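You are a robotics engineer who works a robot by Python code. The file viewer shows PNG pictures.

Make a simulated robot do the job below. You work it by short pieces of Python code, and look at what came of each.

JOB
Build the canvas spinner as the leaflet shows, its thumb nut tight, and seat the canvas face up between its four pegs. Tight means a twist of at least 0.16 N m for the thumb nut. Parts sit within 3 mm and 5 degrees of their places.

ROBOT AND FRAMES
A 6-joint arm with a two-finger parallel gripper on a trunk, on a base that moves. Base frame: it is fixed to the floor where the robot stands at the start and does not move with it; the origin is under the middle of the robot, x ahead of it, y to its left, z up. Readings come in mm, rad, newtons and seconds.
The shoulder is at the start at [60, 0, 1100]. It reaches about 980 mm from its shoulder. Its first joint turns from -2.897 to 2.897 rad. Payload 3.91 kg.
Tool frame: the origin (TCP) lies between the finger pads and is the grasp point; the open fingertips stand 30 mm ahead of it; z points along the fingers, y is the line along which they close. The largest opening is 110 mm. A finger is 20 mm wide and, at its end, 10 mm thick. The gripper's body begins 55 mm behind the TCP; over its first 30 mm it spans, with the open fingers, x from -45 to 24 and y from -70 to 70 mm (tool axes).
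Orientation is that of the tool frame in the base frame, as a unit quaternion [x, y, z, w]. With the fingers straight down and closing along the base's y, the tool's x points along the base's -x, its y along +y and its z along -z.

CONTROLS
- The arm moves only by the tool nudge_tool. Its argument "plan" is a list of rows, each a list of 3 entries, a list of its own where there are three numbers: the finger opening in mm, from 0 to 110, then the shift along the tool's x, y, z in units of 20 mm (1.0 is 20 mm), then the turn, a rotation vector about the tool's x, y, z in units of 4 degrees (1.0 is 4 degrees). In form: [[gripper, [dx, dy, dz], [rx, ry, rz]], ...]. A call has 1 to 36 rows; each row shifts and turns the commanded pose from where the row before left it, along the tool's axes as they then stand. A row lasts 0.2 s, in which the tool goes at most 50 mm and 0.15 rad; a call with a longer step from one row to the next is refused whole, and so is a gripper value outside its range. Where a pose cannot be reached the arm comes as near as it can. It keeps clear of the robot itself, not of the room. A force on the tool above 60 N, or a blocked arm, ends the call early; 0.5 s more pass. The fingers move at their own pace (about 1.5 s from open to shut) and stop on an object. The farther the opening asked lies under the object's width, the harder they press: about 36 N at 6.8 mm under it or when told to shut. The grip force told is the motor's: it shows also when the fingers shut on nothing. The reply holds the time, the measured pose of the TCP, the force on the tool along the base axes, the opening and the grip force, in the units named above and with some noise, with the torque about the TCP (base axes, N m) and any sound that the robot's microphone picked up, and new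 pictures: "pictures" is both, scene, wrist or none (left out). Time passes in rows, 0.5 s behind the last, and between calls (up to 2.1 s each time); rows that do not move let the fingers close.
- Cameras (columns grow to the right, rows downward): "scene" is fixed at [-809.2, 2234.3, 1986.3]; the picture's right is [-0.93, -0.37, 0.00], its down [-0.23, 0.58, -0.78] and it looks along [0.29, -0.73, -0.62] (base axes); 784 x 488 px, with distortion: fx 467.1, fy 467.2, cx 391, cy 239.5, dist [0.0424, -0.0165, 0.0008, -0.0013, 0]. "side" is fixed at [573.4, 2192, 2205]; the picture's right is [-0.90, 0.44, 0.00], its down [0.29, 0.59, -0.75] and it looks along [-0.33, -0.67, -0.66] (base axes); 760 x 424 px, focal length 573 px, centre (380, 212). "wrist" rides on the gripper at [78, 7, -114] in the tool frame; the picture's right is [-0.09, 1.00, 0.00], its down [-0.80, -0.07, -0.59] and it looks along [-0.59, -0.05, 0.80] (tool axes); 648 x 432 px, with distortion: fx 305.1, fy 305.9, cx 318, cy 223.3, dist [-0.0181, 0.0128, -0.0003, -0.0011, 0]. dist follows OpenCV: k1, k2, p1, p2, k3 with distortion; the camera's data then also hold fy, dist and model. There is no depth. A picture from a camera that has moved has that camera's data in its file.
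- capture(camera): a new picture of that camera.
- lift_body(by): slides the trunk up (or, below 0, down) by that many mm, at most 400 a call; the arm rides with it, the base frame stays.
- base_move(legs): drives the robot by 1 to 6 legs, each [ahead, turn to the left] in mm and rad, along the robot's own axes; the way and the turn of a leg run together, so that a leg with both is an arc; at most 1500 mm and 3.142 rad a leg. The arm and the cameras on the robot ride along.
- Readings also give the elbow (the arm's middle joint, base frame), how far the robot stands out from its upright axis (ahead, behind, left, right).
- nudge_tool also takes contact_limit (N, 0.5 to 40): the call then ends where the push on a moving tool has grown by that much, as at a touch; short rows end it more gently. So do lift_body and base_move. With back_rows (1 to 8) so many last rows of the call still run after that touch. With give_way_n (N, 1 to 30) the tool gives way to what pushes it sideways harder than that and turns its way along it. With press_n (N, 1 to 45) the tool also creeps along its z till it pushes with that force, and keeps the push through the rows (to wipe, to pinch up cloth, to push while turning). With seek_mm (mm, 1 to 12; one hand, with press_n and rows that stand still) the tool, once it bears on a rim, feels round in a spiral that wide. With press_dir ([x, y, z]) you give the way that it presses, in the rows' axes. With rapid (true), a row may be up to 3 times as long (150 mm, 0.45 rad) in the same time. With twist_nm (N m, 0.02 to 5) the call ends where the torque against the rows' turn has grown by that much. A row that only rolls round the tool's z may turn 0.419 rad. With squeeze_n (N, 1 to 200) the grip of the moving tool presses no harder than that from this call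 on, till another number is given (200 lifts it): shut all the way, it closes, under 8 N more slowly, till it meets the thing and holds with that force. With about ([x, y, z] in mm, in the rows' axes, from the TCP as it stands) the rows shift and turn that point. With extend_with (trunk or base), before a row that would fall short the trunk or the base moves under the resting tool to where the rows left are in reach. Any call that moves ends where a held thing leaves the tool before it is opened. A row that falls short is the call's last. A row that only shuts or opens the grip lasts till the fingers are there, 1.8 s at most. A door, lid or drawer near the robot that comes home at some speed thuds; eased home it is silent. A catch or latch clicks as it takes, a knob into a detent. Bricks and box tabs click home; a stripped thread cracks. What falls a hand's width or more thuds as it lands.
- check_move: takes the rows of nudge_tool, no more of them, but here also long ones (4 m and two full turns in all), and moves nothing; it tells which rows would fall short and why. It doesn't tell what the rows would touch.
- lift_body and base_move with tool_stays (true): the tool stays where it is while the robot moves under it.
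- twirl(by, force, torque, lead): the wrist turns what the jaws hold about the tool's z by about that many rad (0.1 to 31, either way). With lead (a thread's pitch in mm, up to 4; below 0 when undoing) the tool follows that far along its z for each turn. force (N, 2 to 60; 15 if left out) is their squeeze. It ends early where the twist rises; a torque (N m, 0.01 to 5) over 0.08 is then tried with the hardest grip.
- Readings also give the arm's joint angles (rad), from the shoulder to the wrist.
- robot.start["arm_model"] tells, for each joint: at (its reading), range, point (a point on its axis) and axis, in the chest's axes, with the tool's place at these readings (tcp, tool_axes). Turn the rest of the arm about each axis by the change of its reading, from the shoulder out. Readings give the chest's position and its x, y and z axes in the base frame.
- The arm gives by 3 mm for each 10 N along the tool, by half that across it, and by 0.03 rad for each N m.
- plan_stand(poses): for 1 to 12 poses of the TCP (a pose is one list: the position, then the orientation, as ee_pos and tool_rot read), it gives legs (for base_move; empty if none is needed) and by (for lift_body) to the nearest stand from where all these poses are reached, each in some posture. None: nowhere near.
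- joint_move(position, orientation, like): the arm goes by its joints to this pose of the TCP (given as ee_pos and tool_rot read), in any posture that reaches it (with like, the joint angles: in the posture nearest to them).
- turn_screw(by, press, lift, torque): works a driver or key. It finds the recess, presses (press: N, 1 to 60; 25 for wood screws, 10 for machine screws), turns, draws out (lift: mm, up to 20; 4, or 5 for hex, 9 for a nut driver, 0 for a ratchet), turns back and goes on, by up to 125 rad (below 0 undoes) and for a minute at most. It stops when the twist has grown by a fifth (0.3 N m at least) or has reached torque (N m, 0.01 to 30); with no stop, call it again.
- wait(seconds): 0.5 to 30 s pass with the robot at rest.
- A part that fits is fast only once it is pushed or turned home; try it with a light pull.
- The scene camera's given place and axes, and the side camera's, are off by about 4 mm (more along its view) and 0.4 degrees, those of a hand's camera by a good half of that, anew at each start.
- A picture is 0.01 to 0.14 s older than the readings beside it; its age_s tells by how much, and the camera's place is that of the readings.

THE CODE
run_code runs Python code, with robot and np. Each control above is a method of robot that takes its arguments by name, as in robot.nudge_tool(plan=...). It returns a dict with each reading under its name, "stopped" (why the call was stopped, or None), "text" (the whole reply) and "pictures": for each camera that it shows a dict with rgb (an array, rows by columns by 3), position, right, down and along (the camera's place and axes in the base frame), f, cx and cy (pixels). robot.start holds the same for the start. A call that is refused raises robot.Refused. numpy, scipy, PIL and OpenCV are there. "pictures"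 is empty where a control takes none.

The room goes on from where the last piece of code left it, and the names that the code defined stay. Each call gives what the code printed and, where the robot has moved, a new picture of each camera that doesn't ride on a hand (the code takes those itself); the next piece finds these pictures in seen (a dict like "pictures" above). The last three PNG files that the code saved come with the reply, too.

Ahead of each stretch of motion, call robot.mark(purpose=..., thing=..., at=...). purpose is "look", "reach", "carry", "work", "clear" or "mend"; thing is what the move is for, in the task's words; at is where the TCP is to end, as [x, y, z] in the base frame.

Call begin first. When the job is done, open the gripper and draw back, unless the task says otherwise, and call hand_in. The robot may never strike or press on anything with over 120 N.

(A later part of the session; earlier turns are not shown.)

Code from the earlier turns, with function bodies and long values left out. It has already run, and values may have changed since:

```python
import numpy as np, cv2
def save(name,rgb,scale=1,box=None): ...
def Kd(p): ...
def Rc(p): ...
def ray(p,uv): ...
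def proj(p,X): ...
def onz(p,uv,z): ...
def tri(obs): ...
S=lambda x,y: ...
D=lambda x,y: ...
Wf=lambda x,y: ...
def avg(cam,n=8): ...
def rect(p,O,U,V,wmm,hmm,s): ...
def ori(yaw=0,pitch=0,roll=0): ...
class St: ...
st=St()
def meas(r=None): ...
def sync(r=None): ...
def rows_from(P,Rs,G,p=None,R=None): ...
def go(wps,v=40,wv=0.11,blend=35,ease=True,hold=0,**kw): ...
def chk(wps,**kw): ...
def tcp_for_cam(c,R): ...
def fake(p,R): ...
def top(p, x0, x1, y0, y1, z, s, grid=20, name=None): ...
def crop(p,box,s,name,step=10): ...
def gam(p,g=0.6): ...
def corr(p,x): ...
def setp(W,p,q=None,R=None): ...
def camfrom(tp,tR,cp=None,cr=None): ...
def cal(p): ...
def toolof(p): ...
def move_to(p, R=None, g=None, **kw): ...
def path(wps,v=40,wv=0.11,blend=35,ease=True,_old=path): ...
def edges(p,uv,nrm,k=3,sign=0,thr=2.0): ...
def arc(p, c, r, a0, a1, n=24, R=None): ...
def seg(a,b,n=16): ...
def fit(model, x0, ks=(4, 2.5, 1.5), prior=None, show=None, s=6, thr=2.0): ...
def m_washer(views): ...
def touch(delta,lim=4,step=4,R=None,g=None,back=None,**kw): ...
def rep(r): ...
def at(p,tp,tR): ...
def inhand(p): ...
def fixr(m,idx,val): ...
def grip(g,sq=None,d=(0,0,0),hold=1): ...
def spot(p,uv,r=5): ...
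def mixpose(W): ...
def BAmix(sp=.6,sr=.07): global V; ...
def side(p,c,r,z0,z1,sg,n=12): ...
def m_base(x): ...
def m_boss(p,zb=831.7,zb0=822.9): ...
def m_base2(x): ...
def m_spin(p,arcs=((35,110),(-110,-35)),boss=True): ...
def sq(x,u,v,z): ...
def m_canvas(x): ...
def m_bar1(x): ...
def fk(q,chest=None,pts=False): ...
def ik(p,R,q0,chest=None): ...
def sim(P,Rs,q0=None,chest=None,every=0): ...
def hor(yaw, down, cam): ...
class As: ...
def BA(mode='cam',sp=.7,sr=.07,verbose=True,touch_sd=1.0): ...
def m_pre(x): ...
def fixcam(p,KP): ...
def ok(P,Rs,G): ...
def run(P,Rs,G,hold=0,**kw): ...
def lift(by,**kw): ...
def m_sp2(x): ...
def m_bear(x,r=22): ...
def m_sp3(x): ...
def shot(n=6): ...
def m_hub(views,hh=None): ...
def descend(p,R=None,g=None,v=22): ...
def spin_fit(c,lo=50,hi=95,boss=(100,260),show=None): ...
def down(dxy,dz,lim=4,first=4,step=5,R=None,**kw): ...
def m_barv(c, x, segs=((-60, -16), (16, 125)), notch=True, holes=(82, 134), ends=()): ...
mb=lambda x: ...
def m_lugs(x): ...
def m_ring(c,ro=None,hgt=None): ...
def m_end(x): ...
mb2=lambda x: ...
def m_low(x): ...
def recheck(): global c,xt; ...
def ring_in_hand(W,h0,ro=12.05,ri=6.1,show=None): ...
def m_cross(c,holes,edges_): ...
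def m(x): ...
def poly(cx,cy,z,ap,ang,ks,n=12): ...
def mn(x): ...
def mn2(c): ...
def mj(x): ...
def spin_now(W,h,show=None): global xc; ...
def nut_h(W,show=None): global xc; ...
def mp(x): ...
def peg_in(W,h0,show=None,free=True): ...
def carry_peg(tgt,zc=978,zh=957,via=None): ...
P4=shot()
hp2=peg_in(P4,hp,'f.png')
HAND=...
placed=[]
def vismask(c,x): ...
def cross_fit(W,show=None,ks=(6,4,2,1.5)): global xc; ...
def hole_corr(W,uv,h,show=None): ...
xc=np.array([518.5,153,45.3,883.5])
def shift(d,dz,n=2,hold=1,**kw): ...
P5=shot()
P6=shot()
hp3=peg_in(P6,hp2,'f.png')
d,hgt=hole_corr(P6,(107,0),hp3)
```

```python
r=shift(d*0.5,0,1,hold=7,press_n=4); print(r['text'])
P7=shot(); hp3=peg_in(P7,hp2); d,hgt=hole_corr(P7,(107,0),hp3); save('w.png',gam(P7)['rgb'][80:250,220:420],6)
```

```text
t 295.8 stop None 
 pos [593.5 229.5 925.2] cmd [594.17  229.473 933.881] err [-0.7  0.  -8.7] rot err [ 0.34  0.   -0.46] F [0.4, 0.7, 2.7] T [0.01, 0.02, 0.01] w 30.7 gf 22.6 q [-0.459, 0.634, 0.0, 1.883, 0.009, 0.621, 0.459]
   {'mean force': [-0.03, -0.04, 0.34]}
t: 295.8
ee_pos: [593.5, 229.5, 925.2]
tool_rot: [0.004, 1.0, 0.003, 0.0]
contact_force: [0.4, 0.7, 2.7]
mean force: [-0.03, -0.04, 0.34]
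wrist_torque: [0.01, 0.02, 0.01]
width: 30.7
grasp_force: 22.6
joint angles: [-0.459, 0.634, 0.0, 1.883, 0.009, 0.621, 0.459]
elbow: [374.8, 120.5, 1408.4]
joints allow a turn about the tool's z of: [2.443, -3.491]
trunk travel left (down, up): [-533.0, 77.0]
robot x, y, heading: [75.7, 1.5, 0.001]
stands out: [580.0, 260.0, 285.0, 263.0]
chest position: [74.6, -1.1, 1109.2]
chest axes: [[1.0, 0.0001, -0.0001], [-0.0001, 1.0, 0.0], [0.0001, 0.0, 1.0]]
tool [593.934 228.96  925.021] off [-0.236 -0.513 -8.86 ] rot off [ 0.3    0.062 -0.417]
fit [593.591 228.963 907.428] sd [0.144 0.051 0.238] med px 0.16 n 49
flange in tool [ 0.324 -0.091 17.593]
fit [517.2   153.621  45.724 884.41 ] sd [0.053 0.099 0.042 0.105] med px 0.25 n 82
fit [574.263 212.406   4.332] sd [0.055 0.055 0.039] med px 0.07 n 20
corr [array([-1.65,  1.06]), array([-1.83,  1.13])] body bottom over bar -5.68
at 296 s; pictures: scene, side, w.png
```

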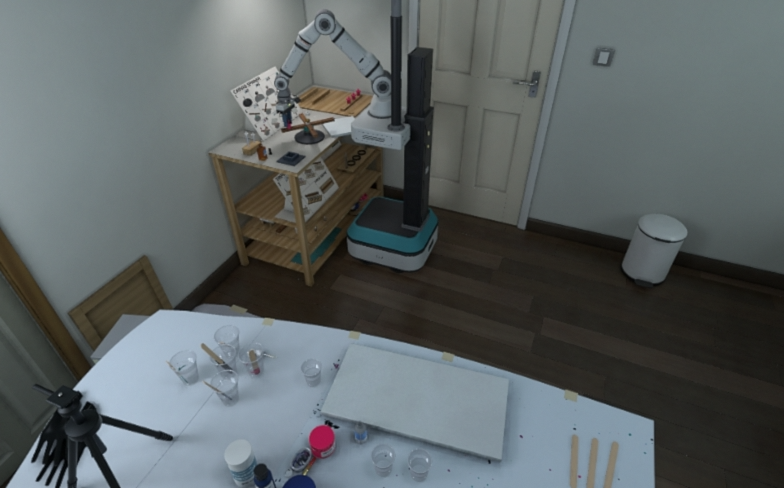

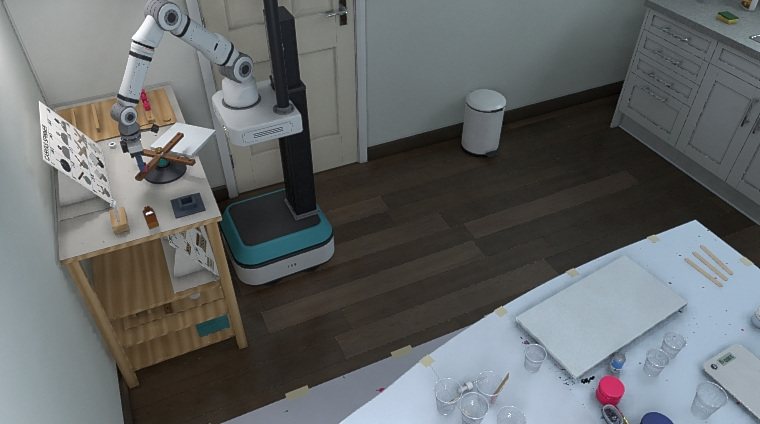

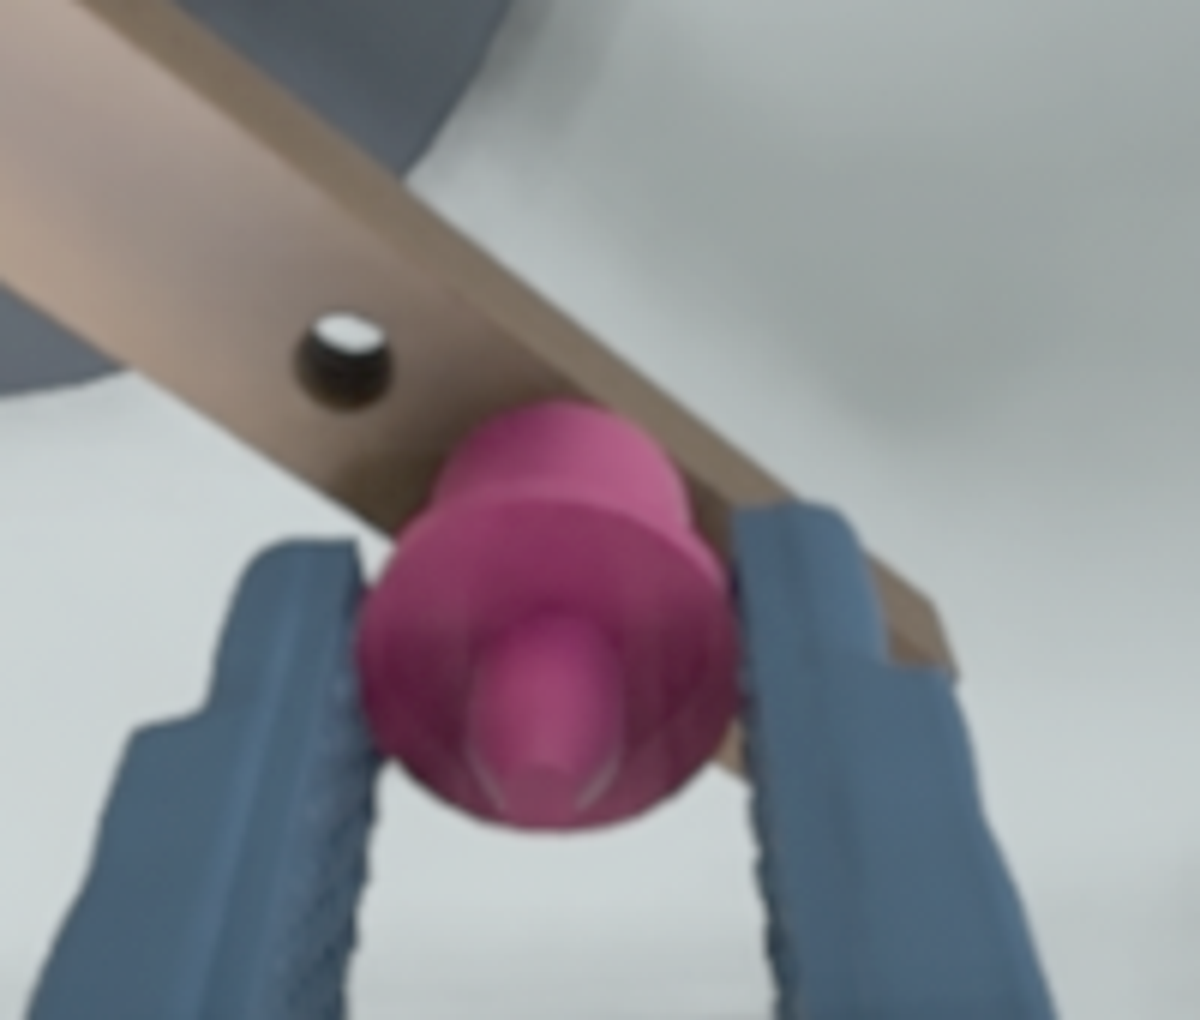

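```python
robot.mark(purpose="clear",thing="first peg",at=[594,229,985])
p0=st.p.copy()
r=run([p0+[0,0,2],p0+[0,0,4]]+[p0+[0,0,4]]*3,[ori(0)]*5,[0,0,48,48,48])
P8=shot(); xc=np.array([518.5,153,45.3,883.5]); hp3=peg_in(P8,hp2,'f.png'); d,hgt=hole_corr(P8,(107,0),hp3,'g.png'); save('w.png',gam(P8)['rgb'],2)
```

```text
t 297.3 stop None 
 pos [595.5 228.4 926.3] cmd [593.934 228.96  929.021] err [ 1.6 -0.6 -2.7] rot err [0.   0.   0.46] F [0.0, 0.4, -0.6] T [-0.01, 0.0, -0.03] w 47.7 gf 0.0 q [-0.461, 0.63, 0.0, 1.885, 0.0, 0.627, 0.454]
   {'mean force': [-0.23, 0.11, 0.16]}
tool [595.164 228.251 926.927] off [ 1.23  -0.709 -2.094] rot off [-0.002 -0.026  0.452]
fit [595.112 228.908 910.587] sd [0.15  0.054 0.24 ] med px 0.14 n 55
flange in tool [ 0.054  0.658 16.34 ]
fit [519.63  153.049  45.394 883.522] sd [0.047 0.116 0.042 0.111] med px 0.09 n 82
fit [577.204 211.268   4.45 ] sd [0.056 0.058 0.04 ] med px 0.08 n 20
corr [array([-0.36,  0.32]), array([-0.37,  0.16])] body bottom over bar -1.63
at 297 s; pictures: scene, side, f.png, g.png, w.png
```

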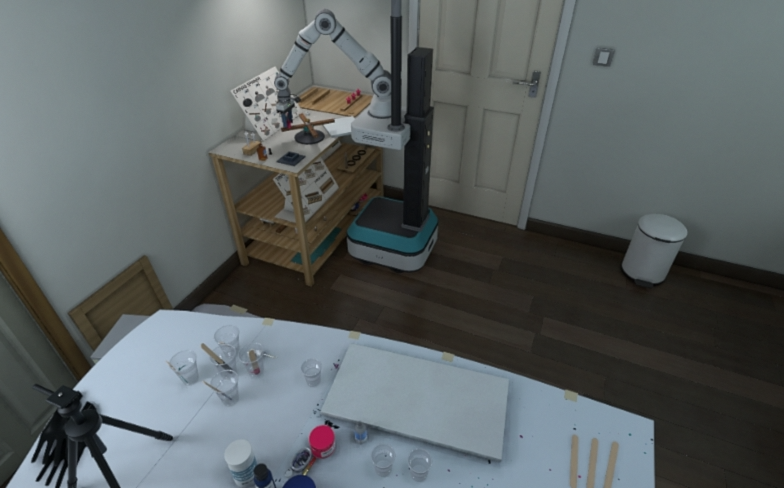

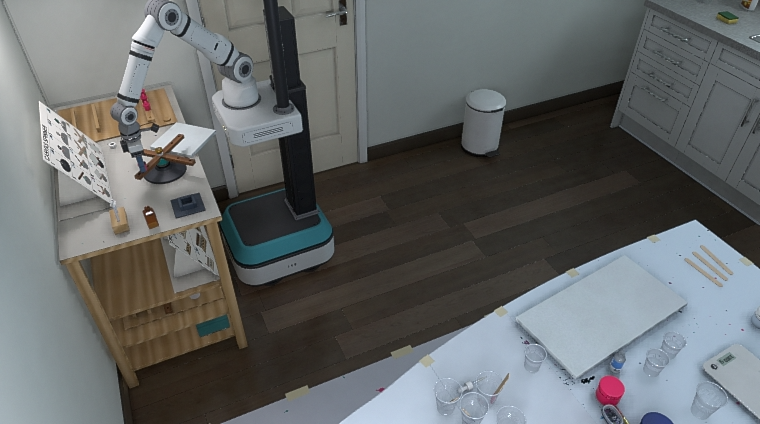

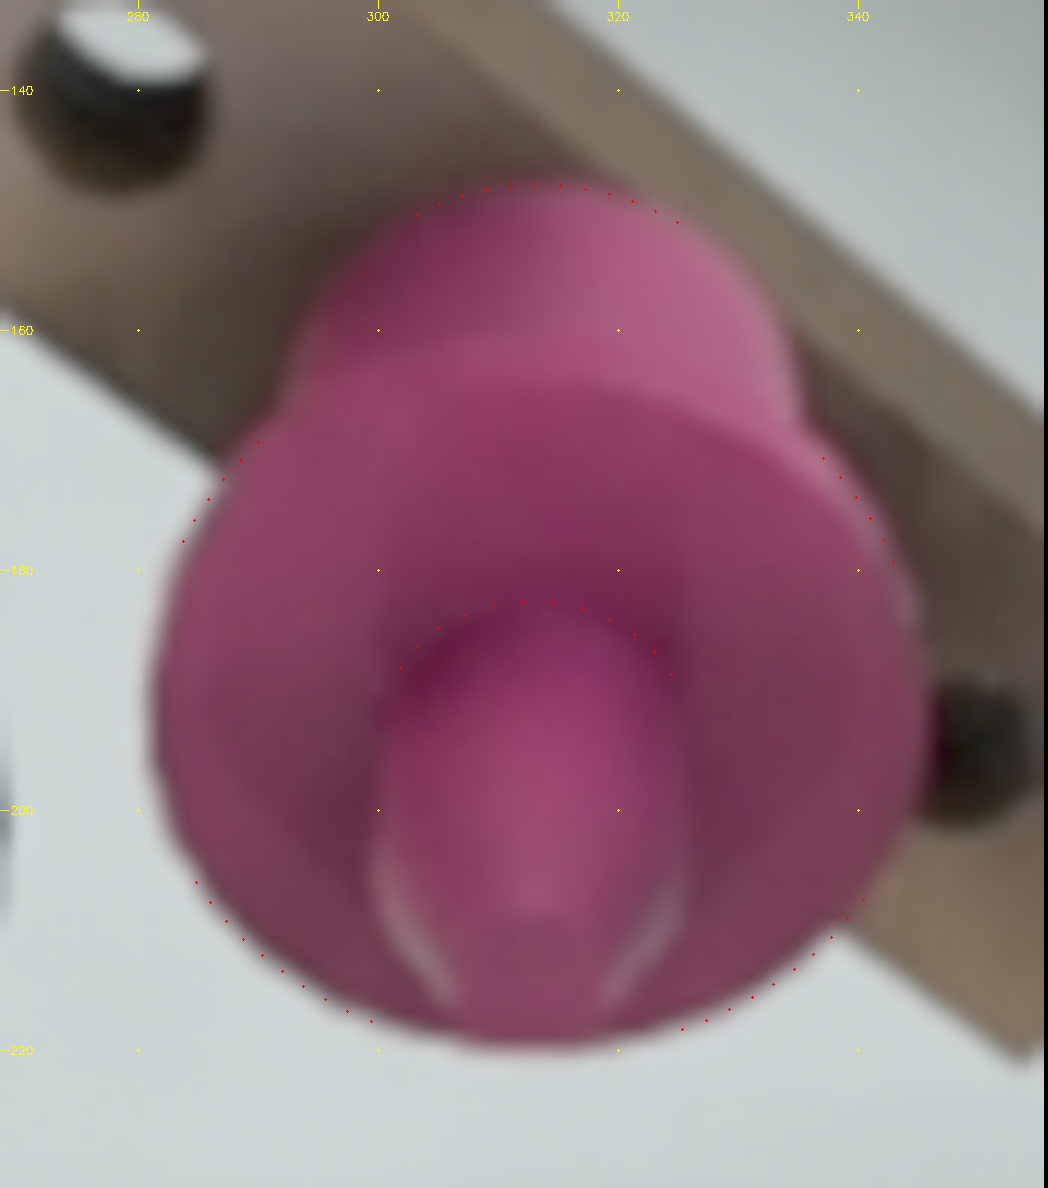

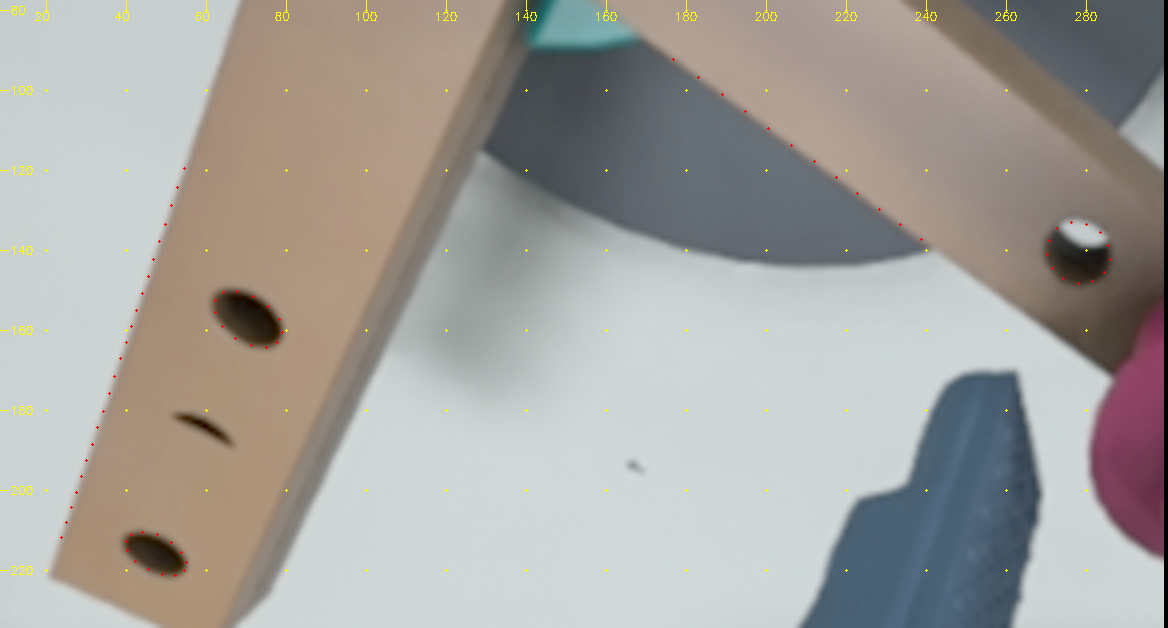

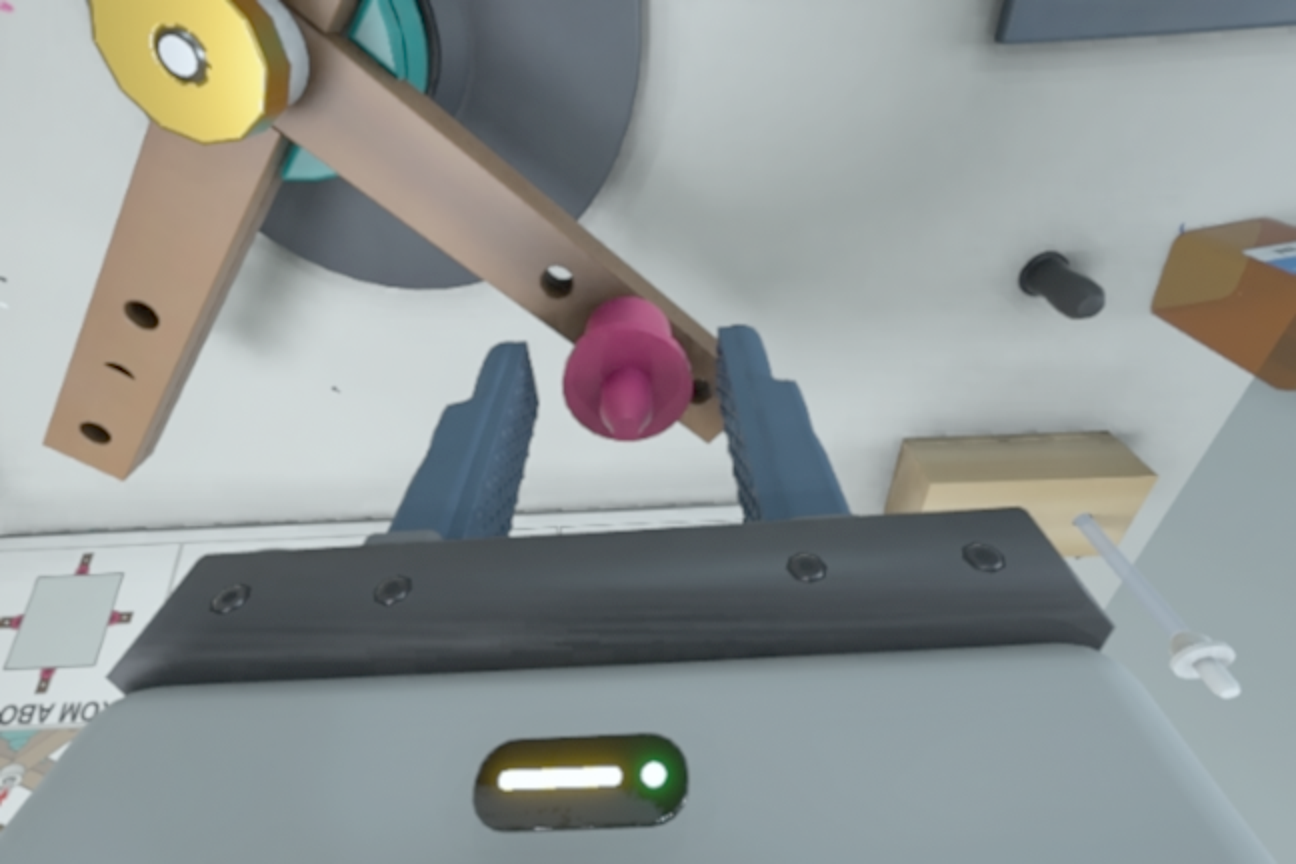

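```python
placed=[(107,0)]
def fetch(xy,name,via=None,zc=978):
    robot.mark(purpose="reach",thing=name,at=[xy[0],xy[1],869])
    p0=st.p.copy()
    w=[([p0[0],p0[1],zc+8],ori(0),50)]+([(via,ori(0),50)] if via is not None else [])+[([xy[0]-1,xy[1],zc-25],ori(0),50),([xy[0]-1,xy[1],905],ori(0),50)]
    P,Rs,G=path(w,42,.11,30,True); P=list(P); Rs=list(Rs); G=list(G)
    print(np.round(np.linalg.norm(np.diff([p0]+P,axis=0),axis=1)))
    for z in (892,880,872,869): P.append(np.array([xy[0]-1,xy[1],z])); Rs.append(ori(0)); G.append(50)
    r=run(P,Rs,G,hold=1)
    W=shot(); h=peg_in(W,W['TR'].T@(np.array([xy[0],xy[1],851])-W['T']),'f.png'); return W,h
Q1,h=fetch((502,-322.6),"second peg")
save('w.png',gam(Q1)['rgb'],2)
```

```text
[14. 29. 29. 41. 41. 41. 41. 41. 41. 41. 41. 41. 41. 41. 41. 35. 27. 14.]
t 302.0 stop None 
 pos [ 496.9 -321.4  870.1] cmd [ 501.  -322.6  869. ] err [-4.1  1.2  1.1] rot err [0. 0. 0.] F [-0.5, -0.2, -1.1] T [0.01, -0.01, 0.01] w 49.9 gf 0.0 q [0.724, 0.702, 0.0, 1.979, 0.0, 0.461, -0.723]
tool [ 497.123 -322.296  870.258] off [-3.877  0.304  1.258] rot off [-0.063 -0.052 -0.051]
fit [ 501.789 -320.862  850.921] sd [0.155 0.059 0.255] med px 0.19 n 53
flange in tool [-4.647  1.459 19.34 ]
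at 302 s; pictures: scene, side, f.png, w.png
```

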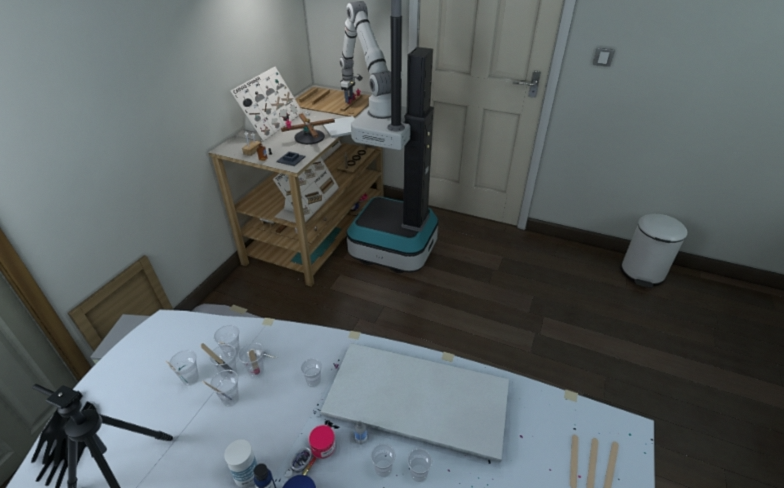

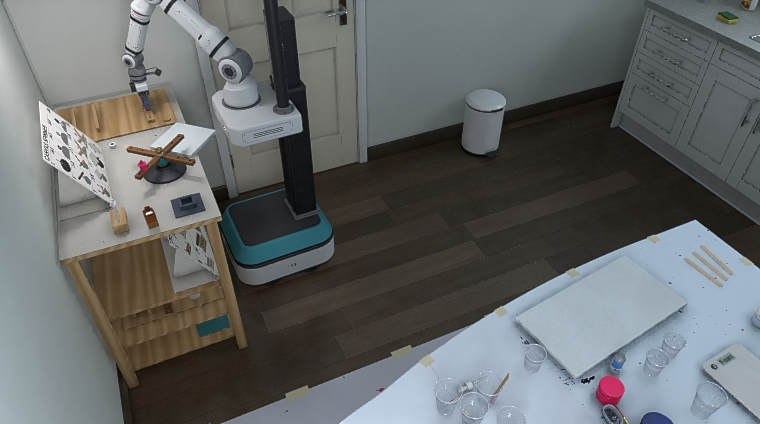

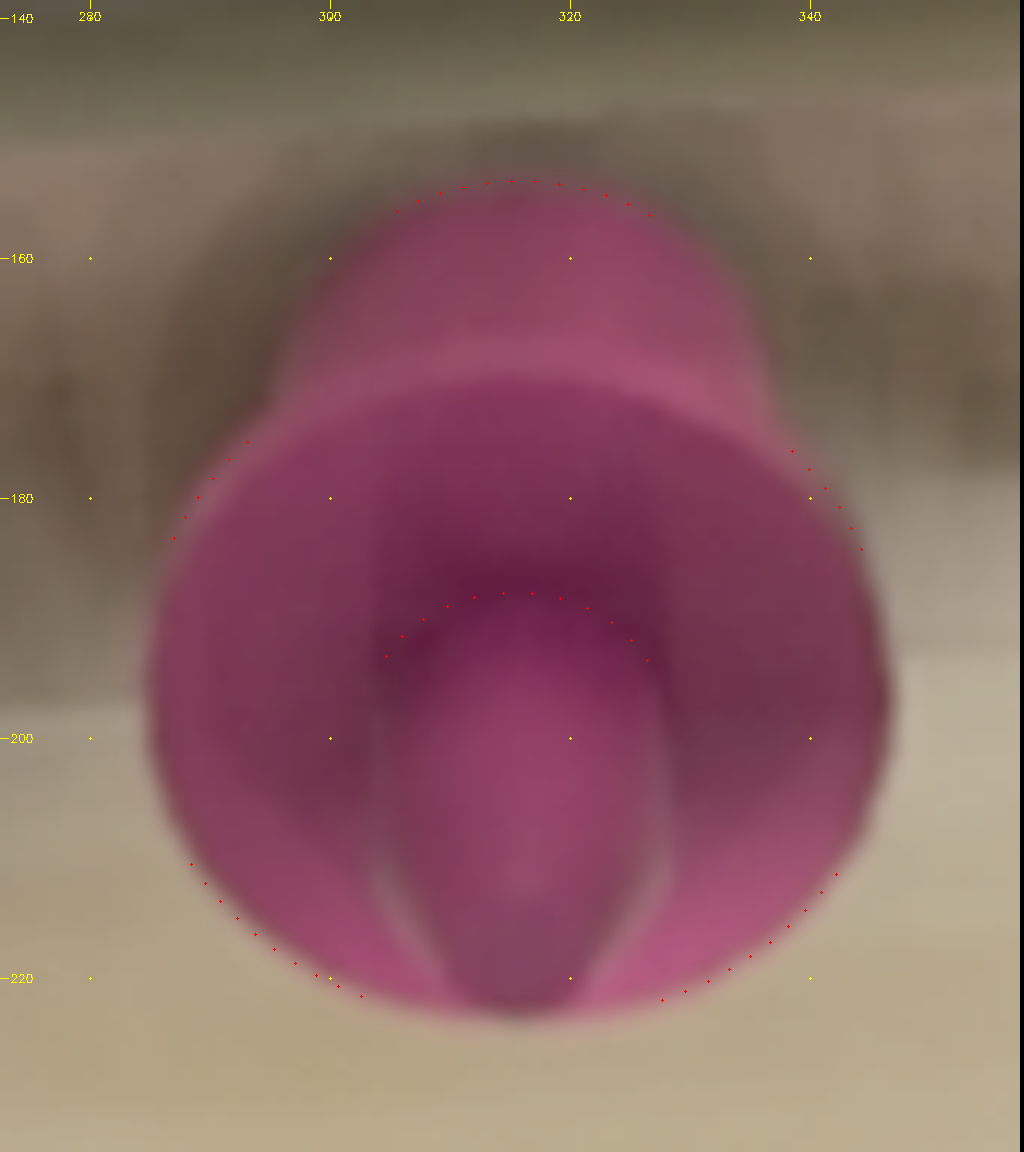

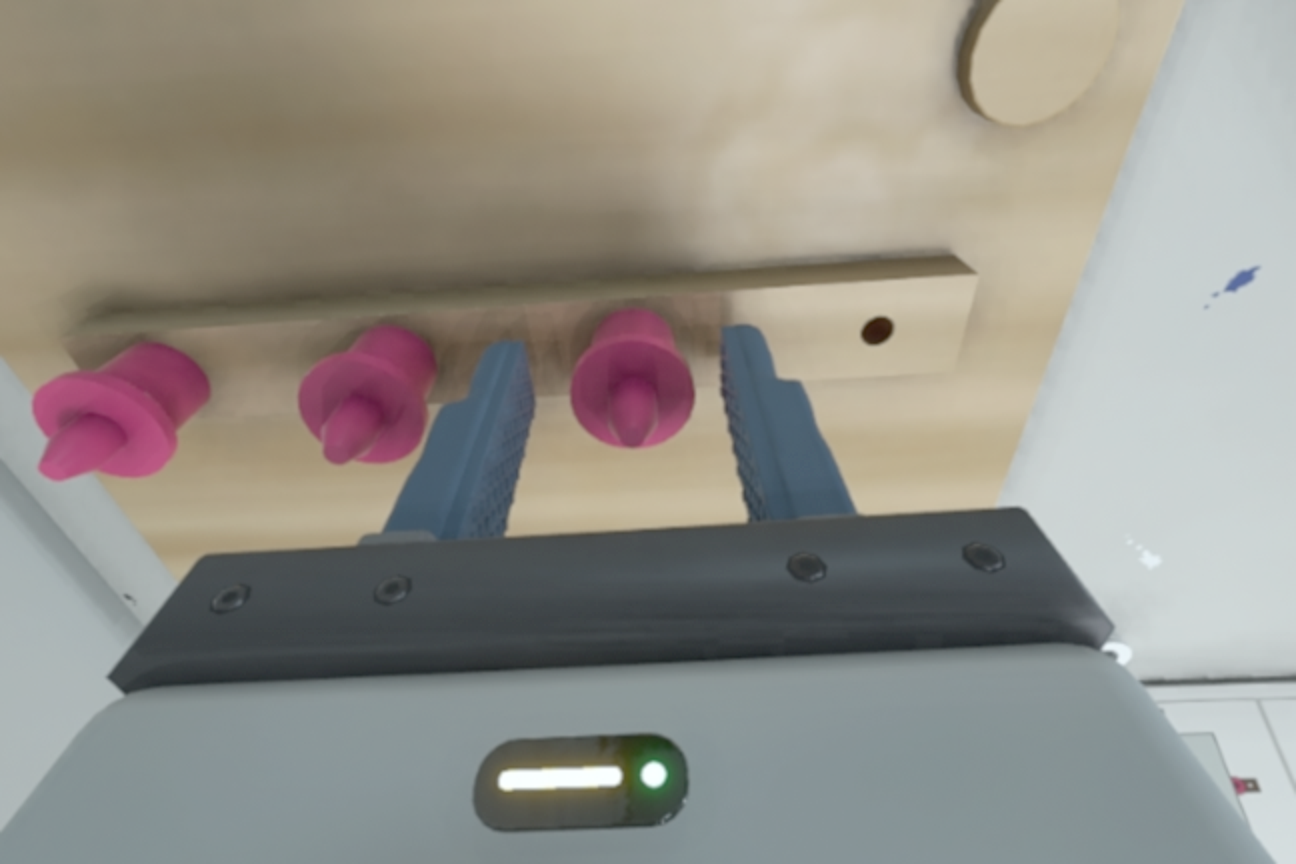

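```python
for xy in ((501.4,-393),(500.8,-464)):
    peg_in(Q1,Q1['TR'].T@(np.array([*xy,851])-Q1['T']),free=False)
def take(W,h):
    r=grip(0,sq=25,d=W['TR']@np.array([h[0]*.75,h[1]*.8,0]),hold=3)
    W2=shot(); return W2,peg_in(W2,[0,0,h[2]],'f.png')
Q2,hp=take(Q1,h)
```

```text
fit [ 501.004 -391.529  851.   ] sd [0.059 0.048 0.01 ] med px 0.25 n 53
flange in tool [ -3.926 -69.209  19.338]
fit [ 500.487 -462.423  850.999] sd [0.063 0.048 0.01 ] med px 0.21 n 57
flange in tool [  -3.472 -140.103   19.416]
t 303.2 stop None 
 pos [ 502.  -321.4  868.6] cmd [ 500.609 -321.132  870.26 ] err [ 1.4 -0.3 -1.7] rot err [0.06 0.05 0.05] F [-0.3, 0.7, 0.0] T [0.01, -0.01, -0.03] w 30.8 gf 22.8 q [0.717, 0.705, 0.0, 1.972, -0.002, 0.464, -0.714]
   {'mean force': [0.2, 0.02, 0.27]}
tool [ 501.875 -321.728  869.051] off [ 1.265 -0.597 -1.209] rot off [0.047 0.102 0.046]
fit [ 502.697 -322.125  849.961] sd [0.147 0.06  0.245] med px 0.18 n 53
flange in tool [-0.839 -0.392 19.089]
at 303 s; pictures: scene, side, f.png
```

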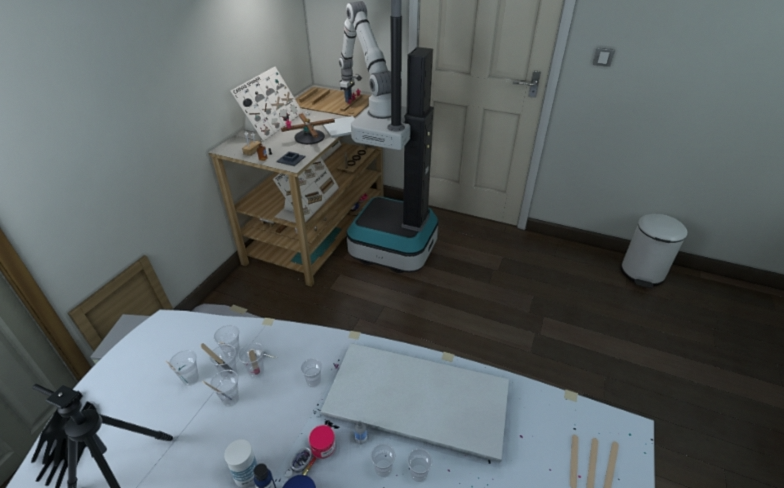

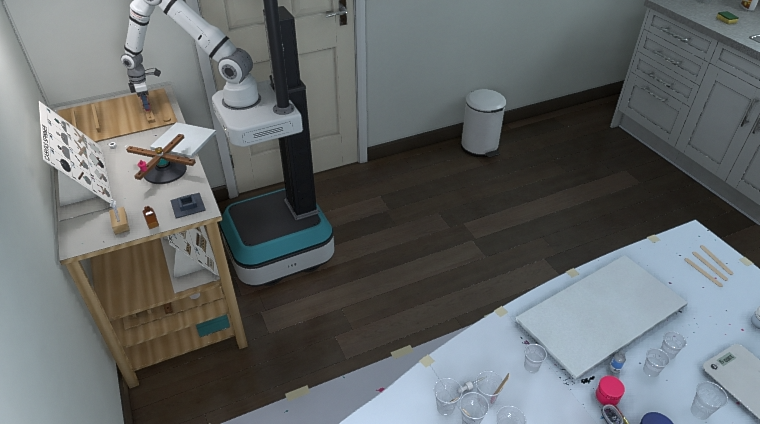

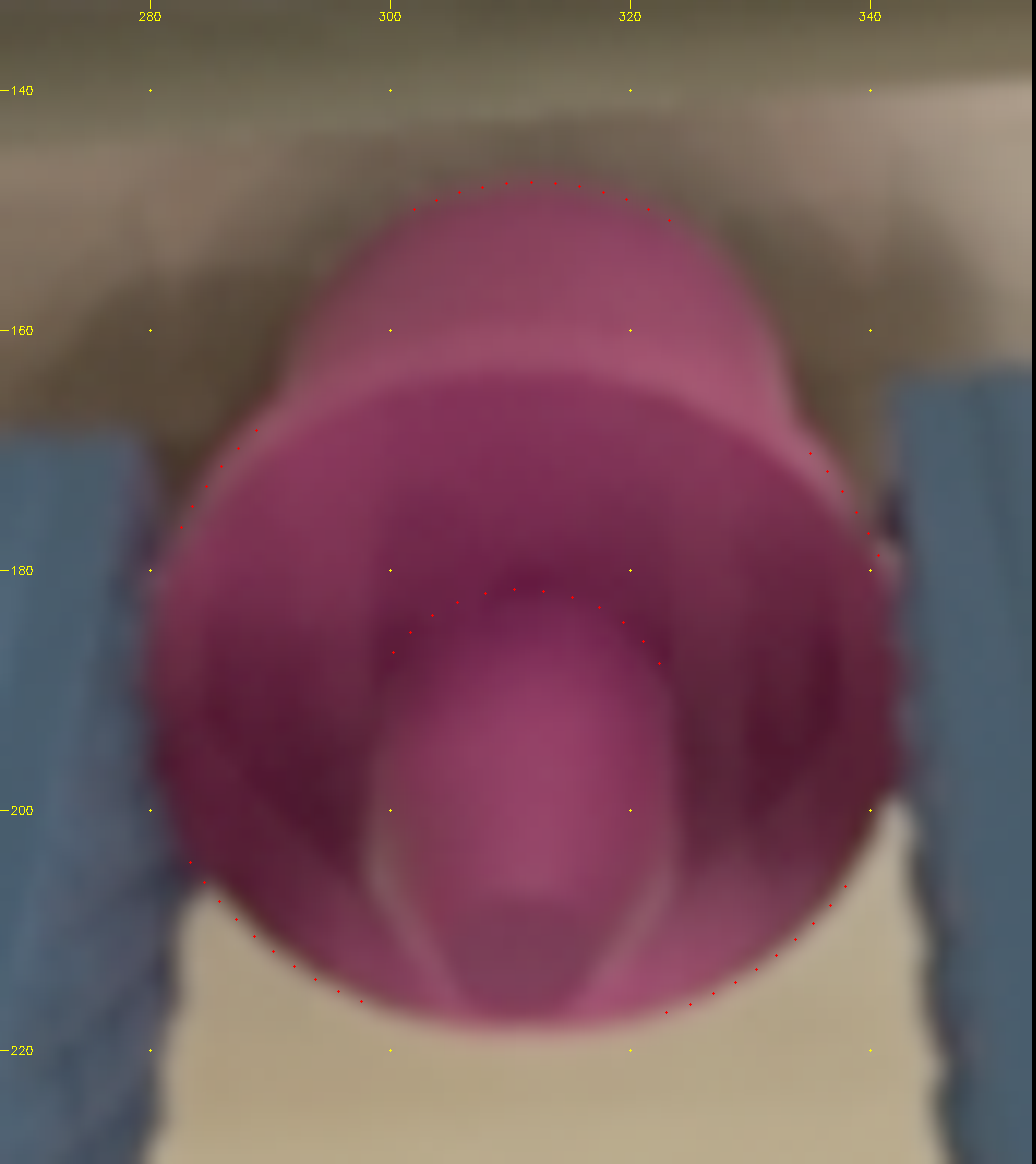

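```python
robot.mark(purpose="carry",thing="second peg",at=[443,228,931])
r=carry_peg((443.5,228),zh=953,via=[452,20,980])
Q3=shot(); save('w.png',gam(Q3)['rgb'],2); hp=peg_in(Q3,hp); d,hgt=hole_corr(Q3,(0,107),hp,'f.png')
```

```text
22 [ 3.  5.  7. 10. 14. 30. 29. 38. 40. 40. 40. 40. 40. 40. 40. 40. 40. 40. 40. 40. 22. 14.]
t 308.0 stop None 
 pos [446.2 230.2 953.9] cmd [443.5 228.  953. ] err [2.7 2.2 0.9] rot err [ 0.    0.11 -0.11] F [0.2, 0.4, -0.4] T [0.02, 0.01, 0.02] w 30.8 gf 22.9 q [-0.635, 0.37, 0.0, 2.279, 0.0, 0.492, 0.637]
tool [446.582 229.772 954.1  ] off [3.082 1.772 1.1  ] rot off [-0.078  0.144 -0.147]
fit [446.85  229.191 936.166] sd [0.126 0.05  0.222] med px 0.14 n 55
flange in tool [-0.315 -0.556 17.934]
fit [518.839 152.746  45.358 883.845] sd [0.081 0.134 0.047 0.146] med px 0.18 n 80
fit [423.568 247.005   4.477] sd [0.059 0.073 0.046] med px 0.08 n 18
corr [array([-4.04, -1.2 ]), array([-3.97, -1.1 ])] body bottom over bar 23.62
at 308 s; pictures: scene, side, w.png, f.png
```

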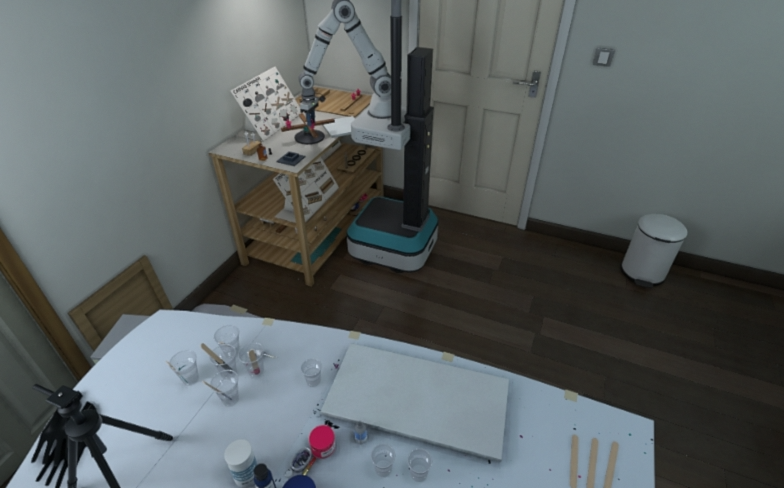

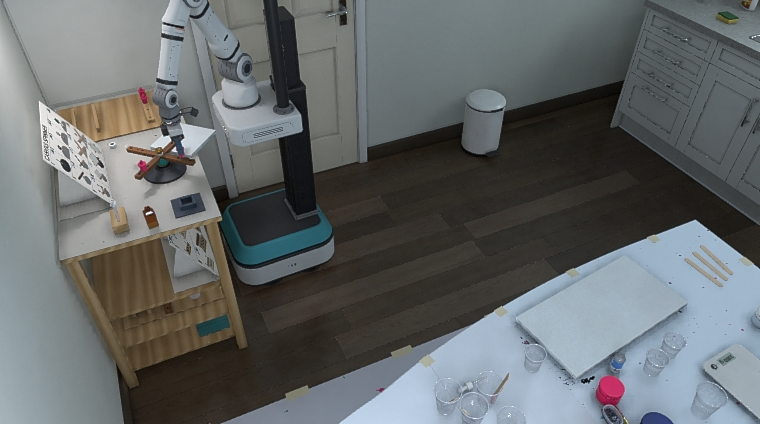

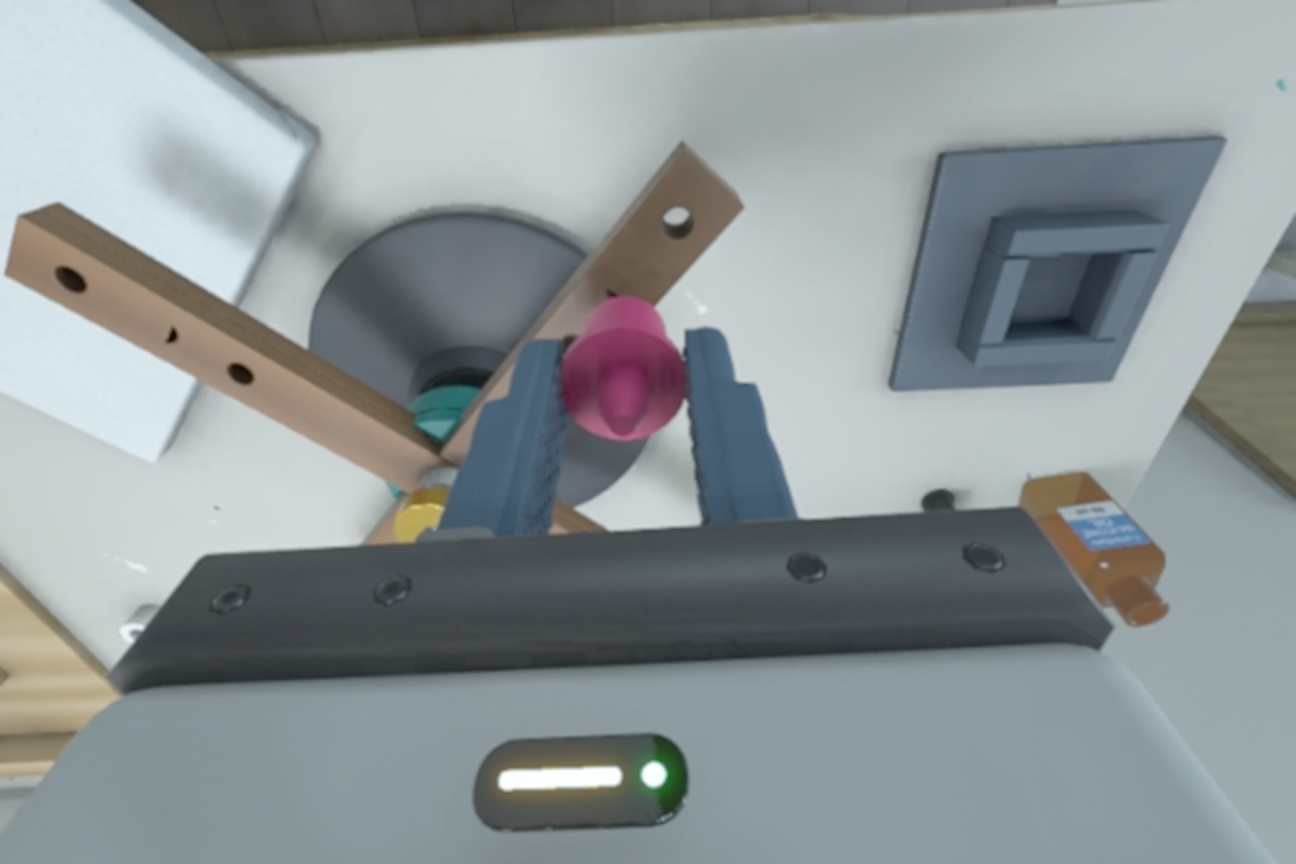

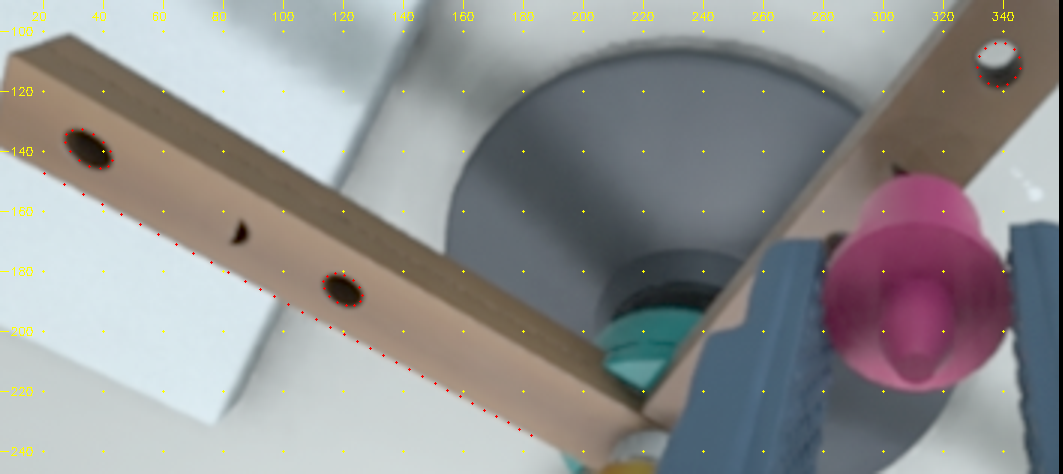

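```python
r=shift(d*0.72,7,3)
Q4=shot(); d,hgt=hole_corr(Q4,(0,107),hp)
```

```text
t 309.1 stop None 
 pos [443.1 229.8 946.6] cmd [443.697 228.942 947.1  ] err [-0.6  0.9 -0.5] rot err [0. 0. 0.] F [1.3, -0.5, 0.0] T [0.01, -0.04, 0.01] w 30.8 gf 22.2 q [-0.641, 0.384, 0.0, 2.29, 0.0, 0.468, 0.642]
tool [443.061 230.268 947.112] off [-0.636  1.326  0.013] rot off [-0.012 -0.011 -0.063]
fit [518.786 153.55   45.374 883.871] sd [0.081 0.12  0.046 0.113] med px 0.14 n 82
fit [423.32  247.723   4.459] sd [0.061 0.071 0.046] med px 0.12 n 20
corr [array([-0.75, -0.98]), array([-0.85, -0.94])] body bottom over bar 16.61
at 309 s; pictures: scene, side
```

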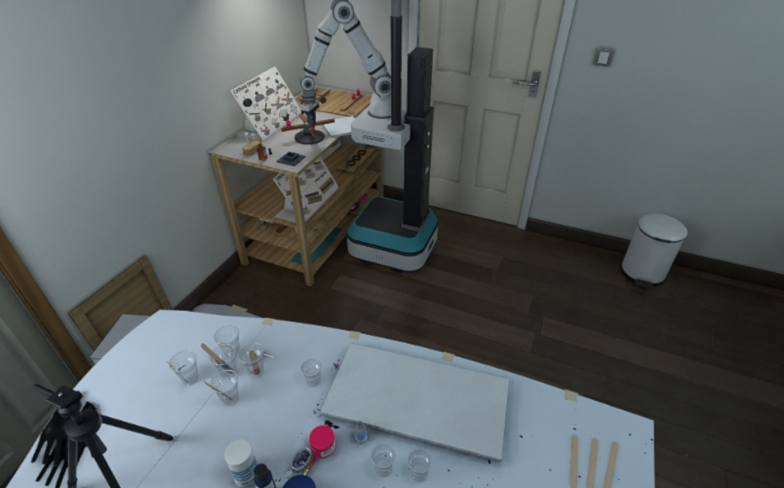

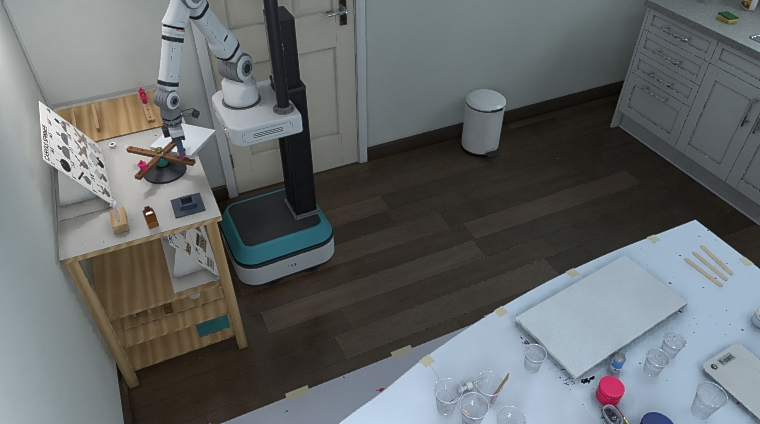

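```python
r=shift(d*0.7,0,1,hold=14,press_n=3)
Q5=shot(); hp3=peg_in(Q5,hp); d,hgt=hole_corr(Q5,(0,107),hp); save('w.png',gam(Q5)['rgb'][80:250,220:420],6)
```

```text
t 312.4 stop None 
 pos [443.  230.2 933.2] cmd [442.5   229.593 947.112] err [  0.5   0.6 -13.9] rot err [0. 0. 0.] F [-0.5, 0.4, -0.7] T [0.0, 0.0, 0.02] w 30.8 gf 22.8 q [-0.639, 0.417, 0.0, 2.297, 0.0, 0.429, 0.641]
   {'mean force': [0.1, -0.07, -0.27]}
tool [443.33  229.317 933.405] off [  0.83   -0.276 -13.708] rot off [ 0.008  0.044 -0.044]
fit [443.603 228.821 915.564] sd [0.137 0.056 0.251] med px 0.23 n 53
flange in tool [-0.287 -0.498 17.84 ]
fit [519.273 153.608  45.359 884.256] sd [0.094 0.11  0.051 0.117] med px 0.15 n 56
fit [423.961 247.782   4.429] sd [0.058 0.066 0.044] med px 0.14 n 20
corr [array([-0.46,  0.02]), array([-0.43,  0.04])] body bottom over bar 2.51
at 312 s; pictures: scene, side, w.png
```

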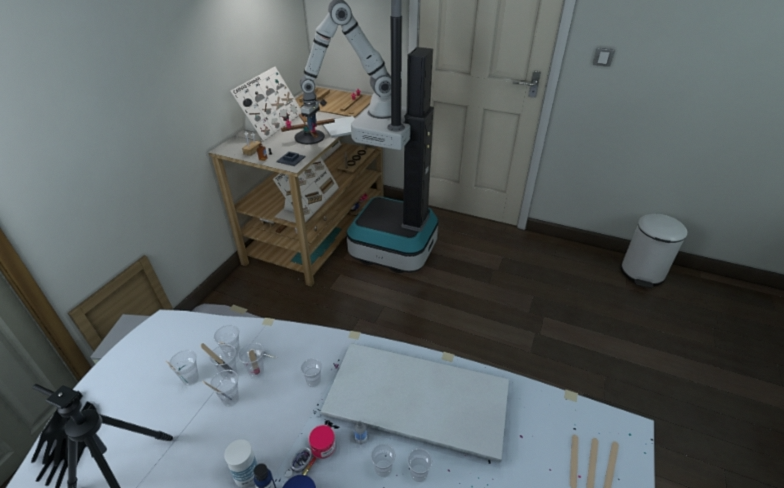

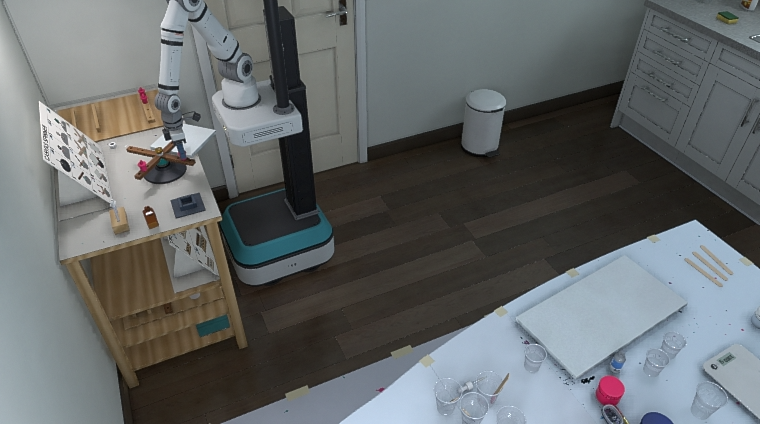

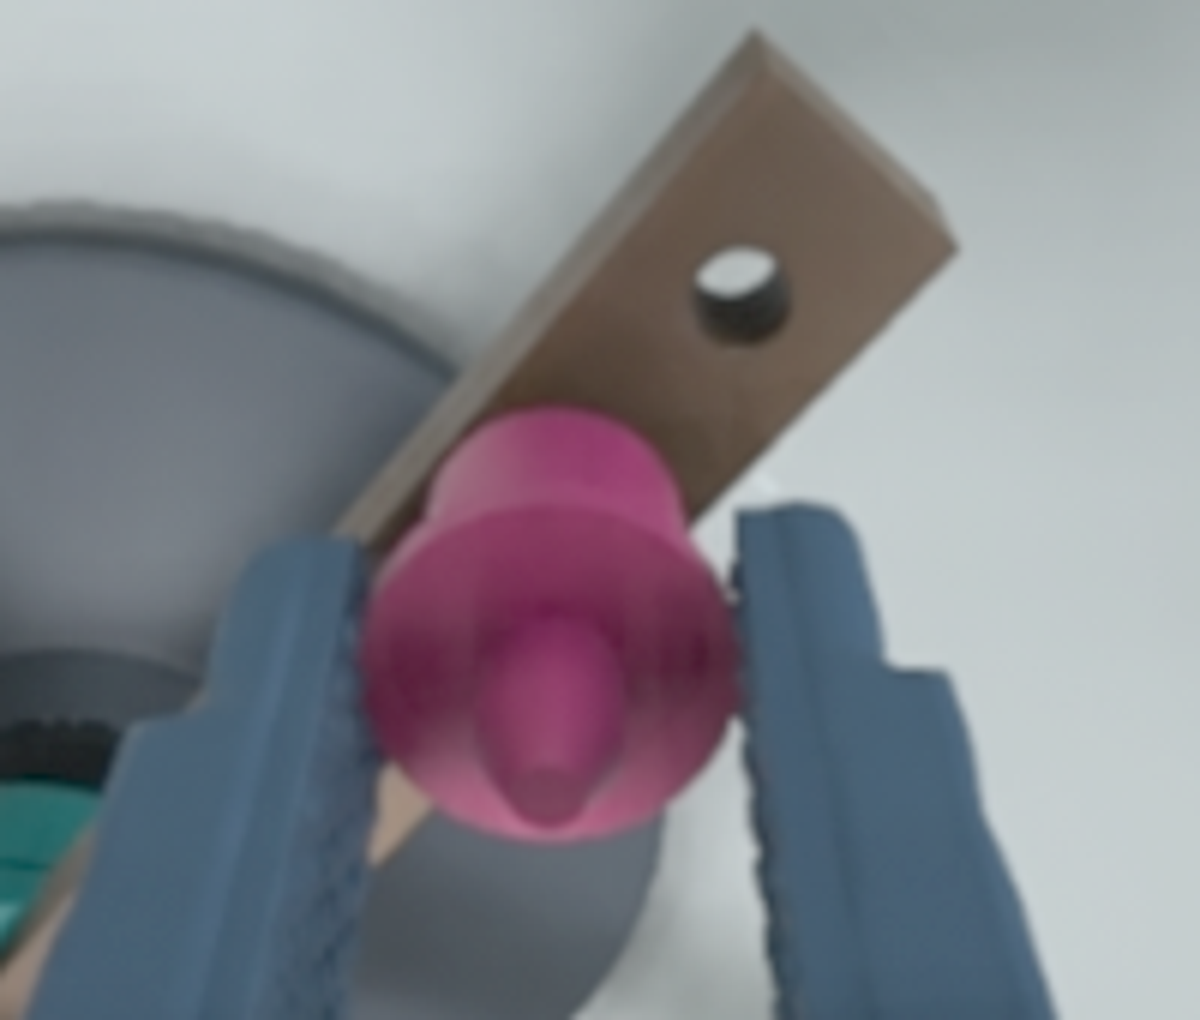

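```python
def setdown(d,dz,name):
    p0=st.p.copy(); e=p0+[d[0]*.5,d[1]*.5,-dz]
    return run([(p0+e)/2,e,e,e,e,e],[ori(0)]*6,[0,0,0,50,50,50])
r=setdown(d,3.6,"second peg")
Q6=shot(); hp3=peg_in(Q6,hp); d,hgt=hole_corr(Q6,(0,107),hp3); save('w.png',gam(Q6)['rgb'][80:250,220:420],6)
```

```text
t 314.1 stop None 
 pos [442.4 228.  928.4] cmd [443.108 229.334 929.805] err [-0.7 -1.3 -1.4] rot err [-0.11  0.11  0.  ] F [-0.1, 0.3, 0.0] T [0.0, 0.0, 0.02] w 49.9 gf 0.1 q [-0.639, 0.426, 0.0, 2.297, 0.0, 0.421, 0.641]
   {'mean force': [-0.08, 0.03, 0.0]}
tool [443.074 228.211 929.353] off [-0.035 -1.122 -0.451] rot off [-0.085  0.088 -0.018]
fit [443.254 227.601 911.307] sd [0.141 0.053 0.264] med px 0.23 n 53
flange in tool [-0.208 -0.583 18.047]
fit [518.99  152.601  45.45  883.833] sd [0.095 0.108 0.053 0.116] med px 0.16 n 56
fit [423.635 246.61    4.44 ] sd [0.057 0.069 0.044] med px 0.13 n 20
corr [array([-0.46,  0.12]), array([-0.32,  0.13])] body bottom over bar -1.23
at 314 s; pictures: scene, side, w.png
```

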